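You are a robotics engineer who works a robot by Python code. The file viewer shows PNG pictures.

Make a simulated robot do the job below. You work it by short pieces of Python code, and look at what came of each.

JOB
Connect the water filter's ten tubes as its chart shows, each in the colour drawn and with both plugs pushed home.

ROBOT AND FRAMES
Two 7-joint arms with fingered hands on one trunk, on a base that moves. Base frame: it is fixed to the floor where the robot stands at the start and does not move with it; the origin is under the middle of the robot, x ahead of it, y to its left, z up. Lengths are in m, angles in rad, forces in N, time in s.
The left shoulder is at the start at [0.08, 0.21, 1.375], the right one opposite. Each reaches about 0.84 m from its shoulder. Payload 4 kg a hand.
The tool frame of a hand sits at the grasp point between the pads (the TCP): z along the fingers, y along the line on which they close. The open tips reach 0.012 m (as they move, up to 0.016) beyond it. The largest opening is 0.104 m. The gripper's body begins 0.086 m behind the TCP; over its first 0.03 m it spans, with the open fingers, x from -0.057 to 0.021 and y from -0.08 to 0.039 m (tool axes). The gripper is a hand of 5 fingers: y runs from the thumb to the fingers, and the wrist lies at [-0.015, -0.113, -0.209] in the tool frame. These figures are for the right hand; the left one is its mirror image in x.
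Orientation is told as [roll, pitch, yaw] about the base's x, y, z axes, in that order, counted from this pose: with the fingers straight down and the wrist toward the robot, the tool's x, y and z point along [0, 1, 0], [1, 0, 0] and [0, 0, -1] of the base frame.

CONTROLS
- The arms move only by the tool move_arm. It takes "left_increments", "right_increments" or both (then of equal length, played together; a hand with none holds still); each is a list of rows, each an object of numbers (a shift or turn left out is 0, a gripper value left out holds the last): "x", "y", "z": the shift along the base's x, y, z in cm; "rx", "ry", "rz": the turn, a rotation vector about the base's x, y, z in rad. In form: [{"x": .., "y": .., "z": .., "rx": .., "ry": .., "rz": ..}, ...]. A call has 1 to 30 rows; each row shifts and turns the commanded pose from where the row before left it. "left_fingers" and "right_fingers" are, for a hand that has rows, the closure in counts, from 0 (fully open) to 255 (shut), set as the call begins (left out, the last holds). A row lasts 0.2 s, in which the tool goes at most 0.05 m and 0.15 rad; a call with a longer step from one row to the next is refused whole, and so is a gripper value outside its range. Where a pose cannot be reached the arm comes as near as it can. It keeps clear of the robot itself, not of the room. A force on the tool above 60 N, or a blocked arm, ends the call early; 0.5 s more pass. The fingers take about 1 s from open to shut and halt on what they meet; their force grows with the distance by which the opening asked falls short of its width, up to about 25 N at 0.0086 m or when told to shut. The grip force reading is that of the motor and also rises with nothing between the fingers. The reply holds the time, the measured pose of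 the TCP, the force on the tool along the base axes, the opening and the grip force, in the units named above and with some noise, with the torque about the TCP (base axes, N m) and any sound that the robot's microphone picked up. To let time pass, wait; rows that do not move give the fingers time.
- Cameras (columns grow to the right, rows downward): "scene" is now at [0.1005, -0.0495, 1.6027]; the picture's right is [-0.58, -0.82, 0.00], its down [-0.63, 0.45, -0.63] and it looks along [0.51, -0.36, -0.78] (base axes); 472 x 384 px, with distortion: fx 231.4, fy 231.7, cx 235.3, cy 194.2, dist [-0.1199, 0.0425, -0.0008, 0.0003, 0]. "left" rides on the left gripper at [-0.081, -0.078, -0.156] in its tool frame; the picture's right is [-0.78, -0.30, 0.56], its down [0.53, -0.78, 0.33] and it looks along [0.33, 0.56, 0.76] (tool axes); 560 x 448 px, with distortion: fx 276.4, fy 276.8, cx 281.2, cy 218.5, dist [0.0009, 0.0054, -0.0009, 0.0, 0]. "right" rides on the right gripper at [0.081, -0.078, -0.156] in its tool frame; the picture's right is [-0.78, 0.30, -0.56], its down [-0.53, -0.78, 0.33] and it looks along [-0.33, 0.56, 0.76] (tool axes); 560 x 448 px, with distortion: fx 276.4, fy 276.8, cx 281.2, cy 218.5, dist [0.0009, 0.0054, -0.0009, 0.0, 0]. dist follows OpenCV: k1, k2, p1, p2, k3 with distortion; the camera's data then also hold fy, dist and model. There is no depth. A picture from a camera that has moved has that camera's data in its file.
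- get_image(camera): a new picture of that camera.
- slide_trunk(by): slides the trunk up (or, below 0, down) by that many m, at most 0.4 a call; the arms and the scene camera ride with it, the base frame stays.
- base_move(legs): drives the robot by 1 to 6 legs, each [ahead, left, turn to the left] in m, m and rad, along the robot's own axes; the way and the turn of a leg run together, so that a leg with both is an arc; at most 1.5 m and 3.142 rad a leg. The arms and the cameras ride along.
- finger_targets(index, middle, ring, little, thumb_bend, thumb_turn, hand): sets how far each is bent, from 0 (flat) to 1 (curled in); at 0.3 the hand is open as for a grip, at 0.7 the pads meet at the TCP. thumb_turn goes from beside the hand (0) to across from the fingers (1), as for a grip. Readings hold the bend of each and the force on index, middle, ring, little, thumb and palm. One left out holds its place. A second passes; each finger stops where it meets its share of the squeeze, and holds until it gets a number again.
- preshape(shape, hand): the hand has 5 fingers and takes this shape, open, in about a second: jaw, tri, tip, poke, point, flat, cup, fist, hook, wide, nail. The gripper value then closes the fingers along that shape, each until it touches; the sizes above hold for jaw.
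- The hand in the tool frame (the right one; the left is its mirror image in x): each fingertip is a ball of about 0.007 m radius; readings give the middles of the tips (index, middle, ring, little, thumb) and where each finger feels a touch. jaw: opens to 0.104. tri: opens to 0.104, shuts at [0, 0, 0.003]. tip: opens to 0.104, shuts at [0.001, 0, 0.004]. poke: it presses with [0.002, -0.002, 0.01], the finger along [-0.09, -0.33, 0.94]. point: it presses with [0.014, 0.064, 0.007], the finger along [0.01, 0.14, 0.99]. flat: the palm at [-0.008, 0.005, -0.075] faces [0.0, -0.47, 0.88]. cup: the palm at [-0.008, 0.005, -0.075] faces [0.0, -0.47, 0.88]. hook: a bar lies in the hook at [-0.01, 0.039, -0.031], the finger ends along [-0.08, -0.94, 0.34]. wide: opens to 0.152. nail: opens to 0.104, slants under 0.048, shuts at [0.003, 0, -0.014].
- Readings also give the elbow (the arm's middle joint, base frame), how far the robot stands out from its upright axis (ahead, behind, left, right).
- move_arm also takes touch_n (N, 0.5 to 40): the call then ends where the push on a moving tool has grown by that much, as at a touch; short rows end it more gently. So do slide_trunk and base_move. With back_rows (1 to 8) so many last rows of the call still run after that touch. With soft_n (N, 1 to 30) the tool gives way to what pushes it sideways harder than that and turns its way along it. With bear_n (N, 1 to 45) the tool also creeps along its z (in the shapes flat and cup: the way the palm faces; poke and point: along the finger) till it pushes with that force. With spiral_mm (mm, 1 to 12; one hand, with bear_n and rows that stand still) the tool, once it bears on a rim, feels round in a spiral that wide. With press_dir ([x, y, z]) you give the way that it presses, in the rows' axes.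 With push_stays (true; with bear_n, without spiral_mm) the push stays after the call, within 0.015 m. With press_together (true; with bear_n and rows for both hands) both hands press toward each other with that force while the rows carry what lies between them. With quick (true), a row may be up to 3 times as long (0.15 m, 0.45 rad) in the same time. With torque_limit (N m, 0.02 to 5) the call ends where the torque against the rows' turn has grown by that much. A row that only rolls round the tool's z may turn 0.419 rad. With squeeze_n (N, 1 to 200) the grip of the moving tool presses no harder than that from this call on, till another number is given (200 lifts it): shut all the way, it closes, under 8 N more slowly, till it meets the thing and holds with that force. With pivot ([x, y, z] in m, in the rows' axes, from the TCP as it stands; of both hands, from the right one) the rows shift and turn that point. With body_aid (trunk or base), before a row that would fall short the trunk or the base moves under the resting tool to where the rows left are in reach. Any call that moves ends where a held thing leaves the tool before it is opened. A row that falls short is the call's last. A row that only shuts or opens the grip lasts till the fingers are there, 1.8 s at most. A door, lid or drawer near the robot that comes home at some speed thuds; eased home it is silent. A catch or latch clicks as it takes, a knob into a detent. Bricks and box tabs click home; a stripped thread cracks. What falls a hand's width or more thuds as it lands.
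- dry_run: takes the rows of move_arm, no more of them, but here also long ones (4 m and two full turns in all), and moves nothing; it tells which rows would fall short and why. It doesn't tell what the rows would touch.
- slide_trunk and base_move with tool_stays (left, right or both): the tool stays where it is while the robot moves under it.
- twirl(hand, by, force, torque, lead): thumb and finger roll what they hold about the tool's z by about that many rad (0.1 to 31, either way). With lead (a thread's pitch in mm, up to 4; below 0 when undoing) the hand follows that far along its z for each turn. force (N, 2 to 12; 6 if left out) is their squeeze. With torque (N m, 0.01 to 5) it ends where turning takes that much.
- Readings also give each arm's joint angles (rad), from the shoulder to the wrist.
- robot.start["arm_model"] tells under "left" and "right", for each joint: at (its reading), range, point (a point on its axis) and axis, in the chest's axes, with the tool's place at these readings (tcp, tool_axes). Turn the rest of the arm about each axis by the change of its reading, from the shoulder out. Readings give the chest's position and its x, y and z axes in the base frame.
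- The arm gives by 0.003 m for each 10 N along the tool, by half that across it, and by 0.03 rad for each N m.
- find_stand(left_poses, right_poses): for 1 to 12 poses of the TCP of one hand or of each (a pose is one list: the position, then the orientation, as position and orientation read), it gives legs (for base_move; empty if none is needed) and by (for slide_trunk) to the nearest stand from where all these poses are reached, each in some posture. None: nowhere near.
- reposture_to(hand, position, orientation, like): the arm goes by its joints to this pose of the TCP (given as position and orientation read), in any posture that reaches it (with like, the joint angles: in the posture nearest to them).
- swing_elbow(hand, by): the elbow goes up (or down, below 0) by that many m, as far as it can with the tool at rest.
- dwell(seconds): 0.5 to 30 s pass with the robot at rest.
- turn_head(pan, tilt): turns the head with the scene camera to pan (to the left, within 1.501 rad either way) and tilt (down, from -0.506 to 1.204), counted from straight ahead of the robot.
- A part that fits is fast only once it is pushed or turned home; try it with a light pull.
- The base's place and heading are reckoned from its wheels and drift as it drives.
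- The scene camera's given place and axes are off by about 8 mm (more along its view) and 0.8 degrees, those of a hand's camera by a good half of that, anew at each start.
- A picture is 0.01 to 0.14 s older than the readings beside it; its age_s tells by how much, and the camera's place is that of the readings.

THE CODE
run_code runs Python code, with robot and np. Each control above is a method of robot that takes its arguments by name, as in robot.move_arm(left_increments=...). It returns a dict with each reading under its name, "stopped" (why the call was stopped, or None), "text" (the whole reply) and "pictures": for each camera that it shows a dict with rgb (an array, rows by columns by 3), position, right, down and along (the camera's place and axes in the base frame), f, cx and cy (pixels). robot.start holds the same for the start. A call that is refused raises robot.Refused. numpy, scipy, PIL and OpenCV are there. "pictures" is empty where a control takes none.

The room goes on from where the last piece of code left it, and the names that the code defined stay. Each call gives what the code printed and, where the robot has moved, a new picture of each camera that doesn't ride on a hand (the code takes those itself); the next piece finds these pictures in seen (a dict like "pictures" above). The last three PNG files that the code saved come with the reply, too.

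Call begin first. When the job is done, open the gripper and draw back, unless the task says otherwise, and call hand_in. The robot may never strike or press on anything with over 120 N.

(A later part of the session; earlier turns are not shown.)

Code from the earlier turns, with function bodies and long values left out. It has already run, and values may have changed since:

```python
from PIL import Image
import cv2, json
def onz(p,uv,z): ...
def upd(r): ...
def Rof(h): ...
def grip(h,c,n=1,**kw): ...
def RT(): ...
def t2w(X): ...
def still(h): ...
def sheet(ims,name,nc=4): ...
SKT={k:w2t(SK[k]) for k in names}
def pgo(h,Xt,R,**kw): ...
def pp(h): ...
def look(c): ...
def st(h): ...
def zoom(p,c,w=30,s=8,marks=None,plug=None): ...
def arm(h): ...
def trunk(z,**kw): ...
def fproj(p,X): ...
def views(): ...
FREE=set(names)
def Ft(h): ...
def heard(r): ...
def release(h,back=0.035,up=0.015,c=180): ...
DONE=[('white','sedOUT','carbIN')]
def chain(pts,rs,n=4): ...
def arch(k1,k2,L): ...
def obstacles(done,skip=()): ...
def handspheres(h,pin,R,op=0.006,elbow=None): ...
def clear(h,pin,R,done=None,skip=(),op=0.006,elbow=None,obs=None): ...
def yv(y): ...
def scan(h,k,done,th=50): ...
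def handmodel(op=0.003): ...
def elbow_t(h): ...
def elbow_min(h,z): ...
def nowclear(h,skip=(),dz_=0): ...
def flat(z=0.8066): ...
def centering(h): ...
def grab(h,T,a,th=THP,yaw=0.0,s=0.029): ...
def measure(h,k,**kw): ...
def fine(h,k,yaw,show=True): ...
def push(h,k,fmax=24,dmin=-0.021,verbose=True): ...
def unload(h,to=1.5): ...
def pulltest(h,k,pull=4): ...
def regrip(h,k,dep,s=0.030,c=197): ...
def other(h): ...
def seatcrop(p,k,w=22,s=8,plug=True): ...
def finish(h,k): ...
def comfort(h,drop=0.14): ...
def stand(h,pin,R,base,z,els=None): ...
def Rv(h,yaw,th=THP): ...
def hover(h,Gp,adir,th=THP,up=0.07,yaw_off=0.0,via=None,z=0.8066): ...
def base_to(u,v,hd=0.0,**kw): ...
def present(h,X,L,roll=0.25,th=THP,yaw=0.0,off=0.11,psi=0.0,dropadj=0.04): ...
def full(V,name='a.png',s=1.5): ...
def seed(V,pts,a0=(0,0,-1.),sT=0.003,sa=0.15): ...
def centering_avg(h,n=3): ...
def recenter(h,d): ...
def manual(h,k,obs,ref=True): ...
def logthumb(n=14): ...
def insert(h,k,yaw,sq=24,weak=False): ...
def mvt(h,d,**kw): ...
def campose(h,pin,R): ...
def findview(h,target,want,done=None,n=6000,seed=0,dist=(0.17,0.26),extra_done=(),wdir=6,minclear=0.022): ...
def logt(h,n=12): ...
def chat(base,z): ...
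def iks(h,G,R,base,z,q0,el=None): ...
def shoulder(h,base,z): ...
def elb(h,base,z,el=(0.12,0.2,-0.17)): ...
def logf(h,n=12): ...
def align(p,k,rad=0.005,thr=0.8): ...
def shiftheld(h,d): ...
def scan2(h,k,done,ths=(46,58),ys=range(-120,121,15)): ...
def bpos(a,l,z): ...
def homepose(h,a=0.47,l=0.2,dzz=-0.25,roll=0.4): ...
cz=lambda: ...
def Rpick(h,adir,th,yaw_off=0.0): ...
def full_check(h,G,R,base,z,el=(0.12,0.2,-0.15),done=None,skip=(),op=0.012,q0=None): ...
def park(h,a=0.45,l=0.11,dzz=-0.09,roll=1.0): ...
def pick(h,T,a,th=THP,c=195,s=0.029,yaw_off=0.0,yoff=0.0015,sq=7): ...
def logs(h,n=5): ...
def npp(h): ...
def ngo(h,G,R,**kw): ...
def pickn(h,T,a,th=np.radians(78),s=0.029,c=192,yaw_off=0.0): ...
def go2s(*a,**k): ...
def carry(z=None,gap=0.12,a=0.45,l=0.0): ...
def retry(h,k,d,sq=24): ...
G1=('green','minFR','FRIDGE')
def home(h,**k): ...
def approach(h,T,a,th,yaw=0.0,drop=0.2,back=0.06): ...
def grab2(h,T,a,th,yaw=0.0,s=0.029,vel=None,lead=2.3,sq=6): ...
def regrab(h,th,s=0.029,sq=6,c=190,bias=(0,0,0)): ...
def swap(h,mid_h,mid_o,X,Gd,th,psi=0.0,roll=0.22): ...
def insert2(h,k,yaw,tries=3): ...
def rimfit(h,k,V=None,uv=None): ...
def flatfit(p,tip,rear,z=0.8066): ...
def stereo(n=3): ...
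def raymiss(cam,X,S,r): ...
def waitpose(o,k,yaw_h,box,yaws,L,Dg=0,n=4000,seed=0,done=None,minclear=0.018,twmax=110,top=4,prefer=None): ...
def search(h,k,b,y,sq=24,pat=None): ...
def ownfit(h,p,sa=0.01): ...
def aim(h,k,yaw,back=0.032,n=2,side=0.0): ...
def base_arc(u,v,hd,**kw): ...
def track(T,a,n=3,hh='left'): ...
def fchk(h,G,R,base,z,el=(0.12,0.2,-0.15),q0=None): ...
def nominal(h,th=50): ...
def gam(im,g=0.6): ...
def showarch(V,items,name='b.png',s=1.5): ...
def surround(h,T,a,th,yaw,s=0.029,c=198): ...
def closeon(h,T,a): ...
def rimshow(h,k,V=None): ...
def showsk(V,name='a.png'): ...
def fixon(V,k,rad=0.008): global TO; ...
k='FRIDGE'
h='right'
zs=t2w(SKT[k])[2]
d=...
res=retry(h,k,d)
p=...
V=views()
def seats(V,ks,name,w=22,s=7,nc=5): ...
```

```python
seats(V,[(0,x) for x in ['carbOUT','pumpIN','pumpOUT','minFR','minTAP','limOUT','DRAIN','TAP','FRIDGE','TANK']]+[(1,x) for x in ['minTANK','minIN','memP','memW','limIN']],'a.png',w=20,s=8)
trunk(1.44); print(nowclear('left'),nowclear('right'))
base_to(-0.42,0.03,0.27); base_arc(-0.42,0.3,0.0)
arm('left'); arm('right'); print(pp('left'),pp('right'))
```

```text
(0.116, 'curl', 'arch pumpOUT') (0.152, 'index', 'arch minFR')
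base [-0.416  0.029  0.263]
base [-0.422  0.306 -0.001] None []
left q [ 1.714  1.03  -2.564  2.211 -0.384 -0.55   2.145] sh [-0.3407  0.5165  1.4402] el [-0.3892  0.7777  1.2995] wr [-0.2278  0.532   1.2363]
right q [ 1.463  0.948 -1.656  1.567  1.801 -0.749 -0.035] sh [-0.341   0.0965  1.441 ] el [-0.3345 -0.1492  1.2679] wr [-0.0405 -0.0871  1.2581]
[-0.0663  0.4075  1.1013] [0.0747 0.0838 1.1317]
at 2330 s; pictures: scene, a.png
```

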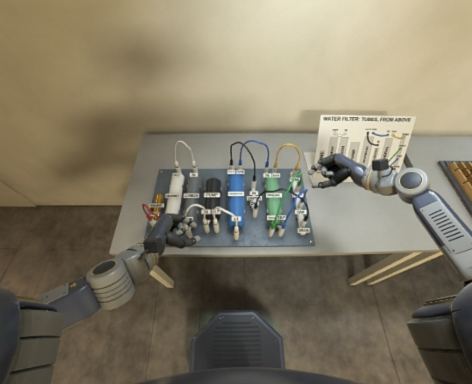

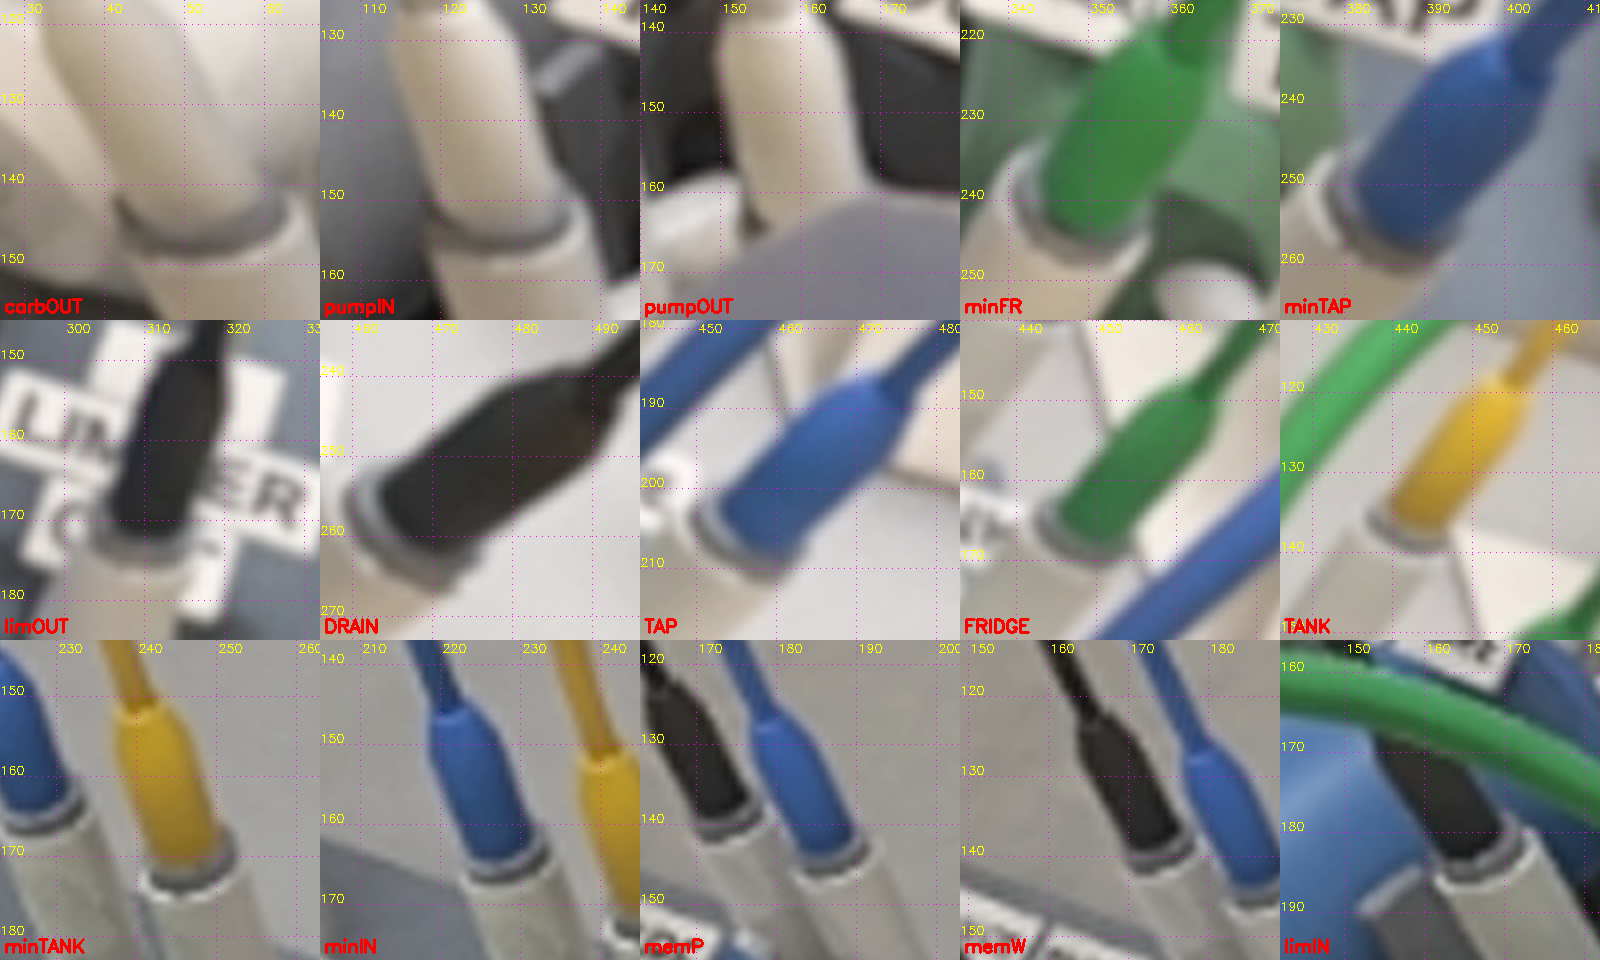

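```python
park('right',a=0.40,l=0.27,dzz=-0.10); print(pp('right'))
base_to(-0.46,0.5,0.0); print(pp('left'),pp('right'),[nowclear('left',dz_=-z_) for z_ in (0,0.08,0.16)],nowclear('right',dz_=-0.16))
trunk(cz()-0.15); still('left'); V=views(); showsk(V)
seats(V,[(0,x) for x in ['mainsOUT','sedIN','carbOUT','pumpIN','pumpOUT','memIN','sedOUT','carbIN']],'b.png',w=24,s=8,nc=4)
```

```text
[-0.0204  0.0347  1.3386]
base [-0.464  0.5    0.002]
[-0.1072  0.6041  1.1014] [-0.0604  0.2335  1.3383] [(0.159, 'index', 'arch mainsOUT'), (0.132, 'index', 'arch mainsOUT'), (0.128, 'index', 'arch mainsOUT')] (0.181, 'curl', 'arch minTAP')
at 2338 s; pictures: scene, a.png, b.png
```

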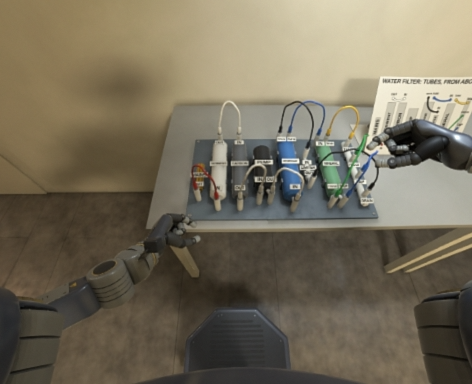

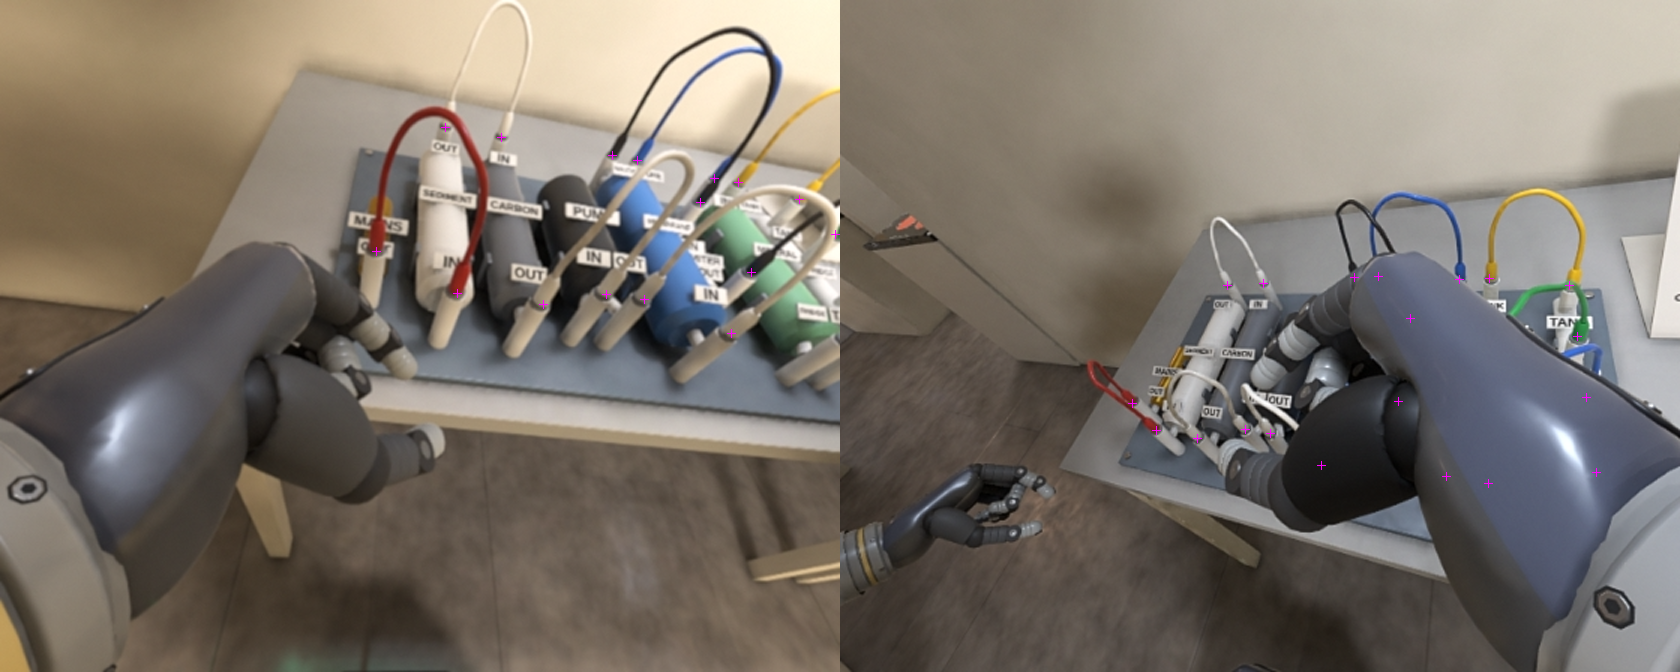

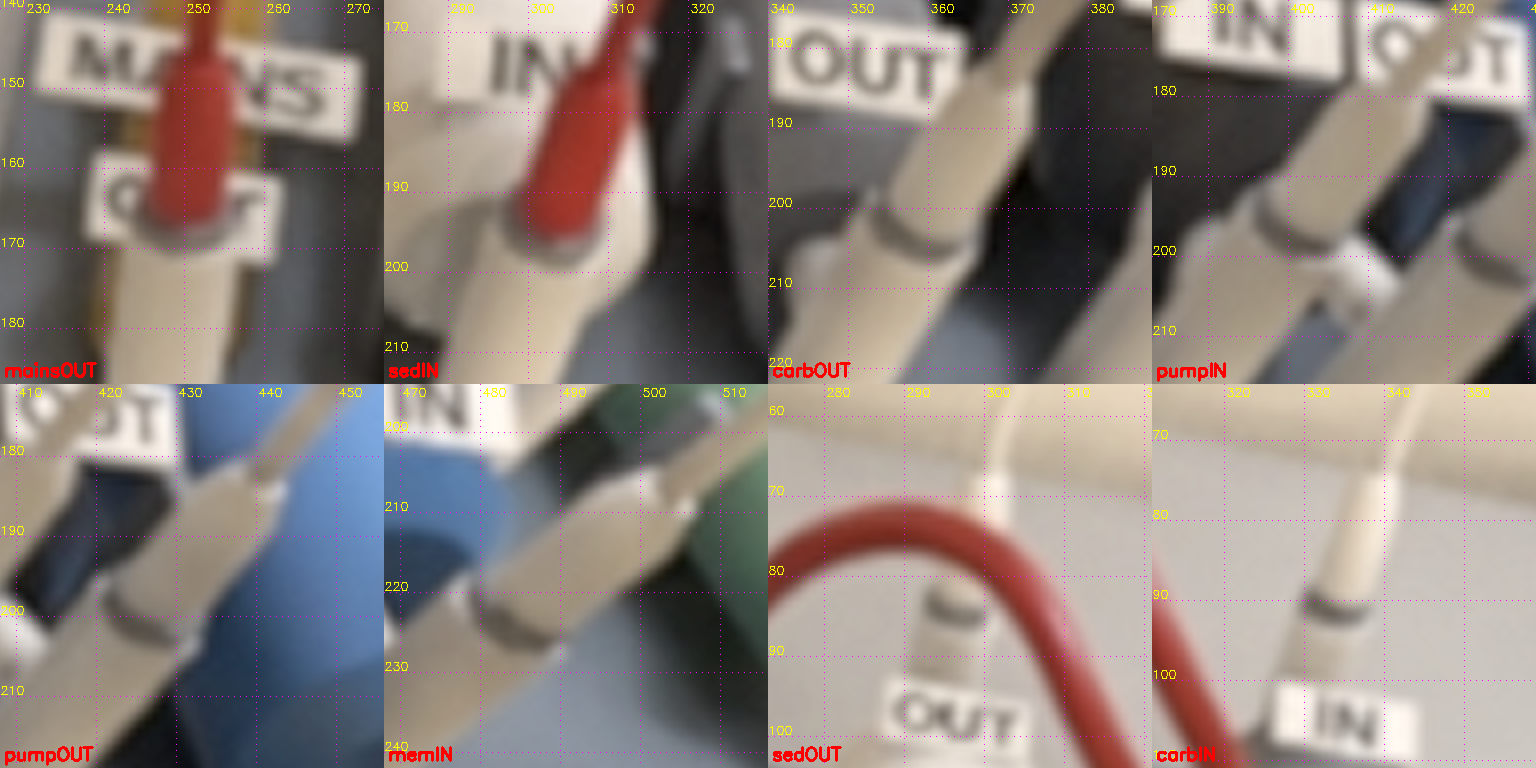

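```python
trunk(1.40); base_to(-0.62,0.2,0.0)
for hh in ('left','right'):
    upd(robot.preshape(shape='jaw',hand=hh)); grip(hh,0,2,squeeze_n=200)
upd(robot.turn_head(pan=0.0,tilt=0.75)); upd(robot.dwell(seconds=4)); print(pp('left'),pp('right')); st('left'); st('right')
p=look('scene'); c=fproj(p,t2w([0.17,0.15,0.88])[None])[0]; x,y=int(c[0]),int(c[1])
Image.fromarray(cv2.resize(p['rgb'][max(0,y-75):y+75,max(0,x-150):x+160],None,fx=5,fy=5,interpolation=cv2.INTER_CUBIC)).save('a.png')
V=views(); full(V,'b.png')
```

```text
base [-0.62   0.196 -0.007]
[-0.2643  0.2972  1.0618] [-0.2199 -0.0744  1.2967]
left pp [-0.2643  0.2972  1.0618] F [-0.1, -0.1, -0.4] gap 0.0972 gf 0.0 ff [0.0, 0.1, 0.1, 0.1, 0.1, 0.0] tips [-0.0065, 0.058, 0.0037] [0.0001, -0.059, 0.0014] [('left_touch', [[-0.002, 0.0054, 0.0024], None, None, None, [-0.0012, -0.0085, 0.0034]])]
right pp [-0.2199 -0.0744  1.2967] F [0.7, -0.5, 0.6] gap 0.099 gf 0.1 ff [0.0, 0.0, 0.0, 0.0, 0.0, 0.1] tips [0.0061, 0.0593, 0.0033] [0.0004, -0.0601, 0.0023] [('right_touch', [[0.0014, 0.0067, 0.0038], None, None, None, [0.0002, -0.007, 0.0036]])]
at 2351 s; pictures: scene, a.png, b.png
```

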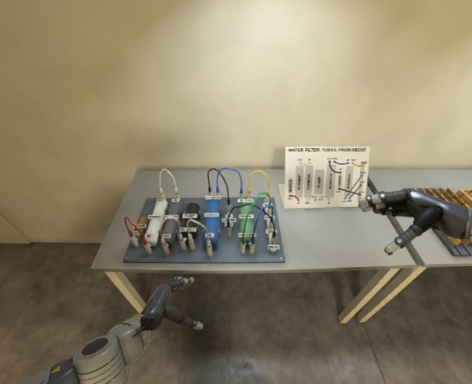

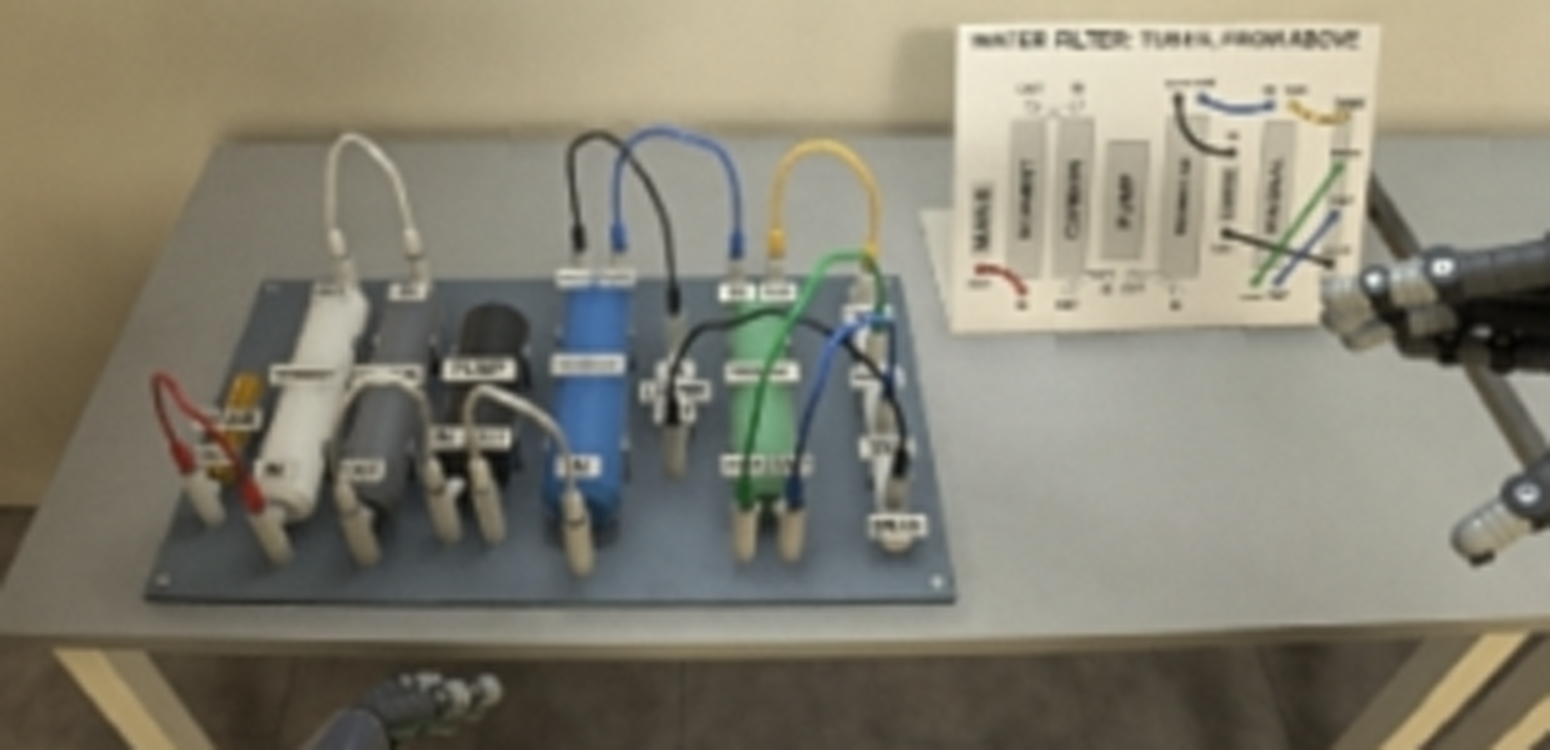

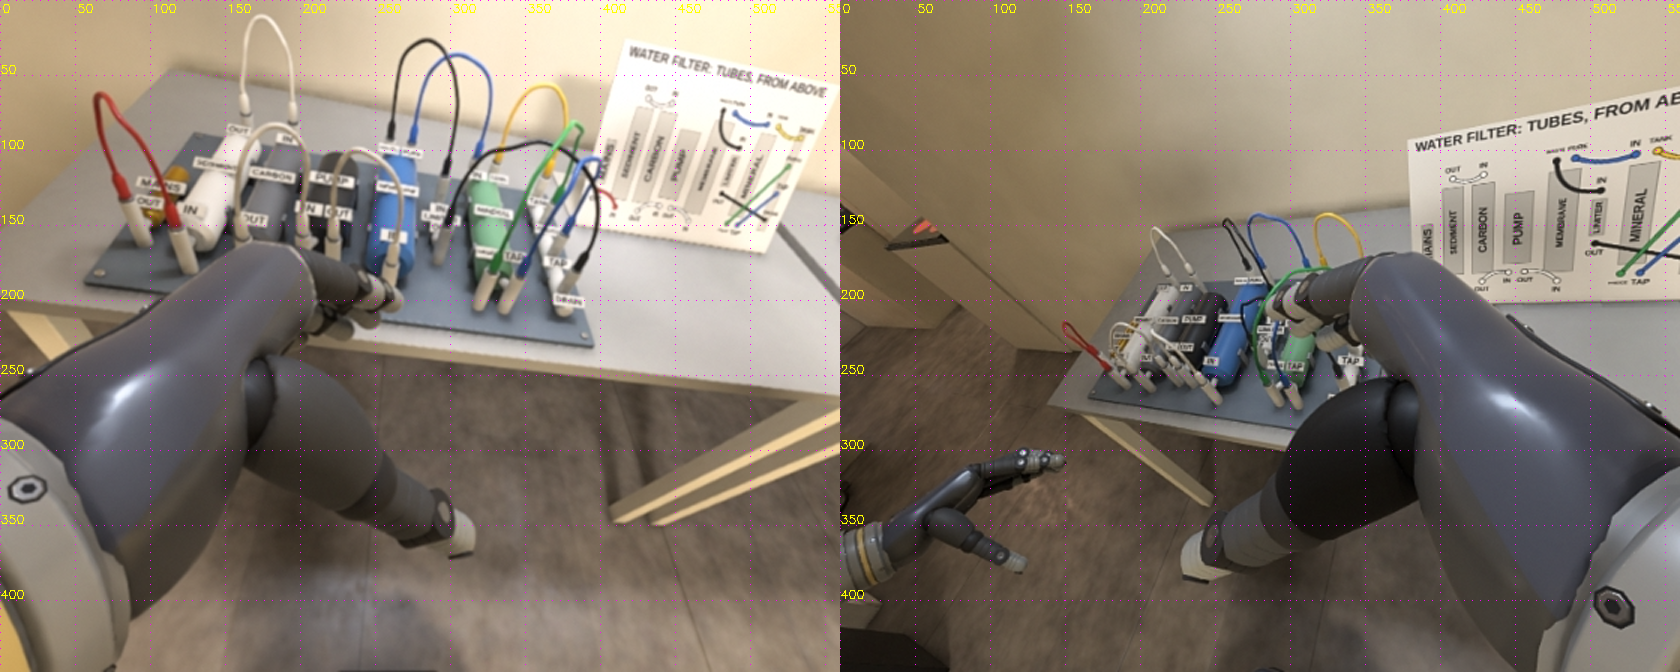

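Request:
hand_in()

```text
Handed in.
```

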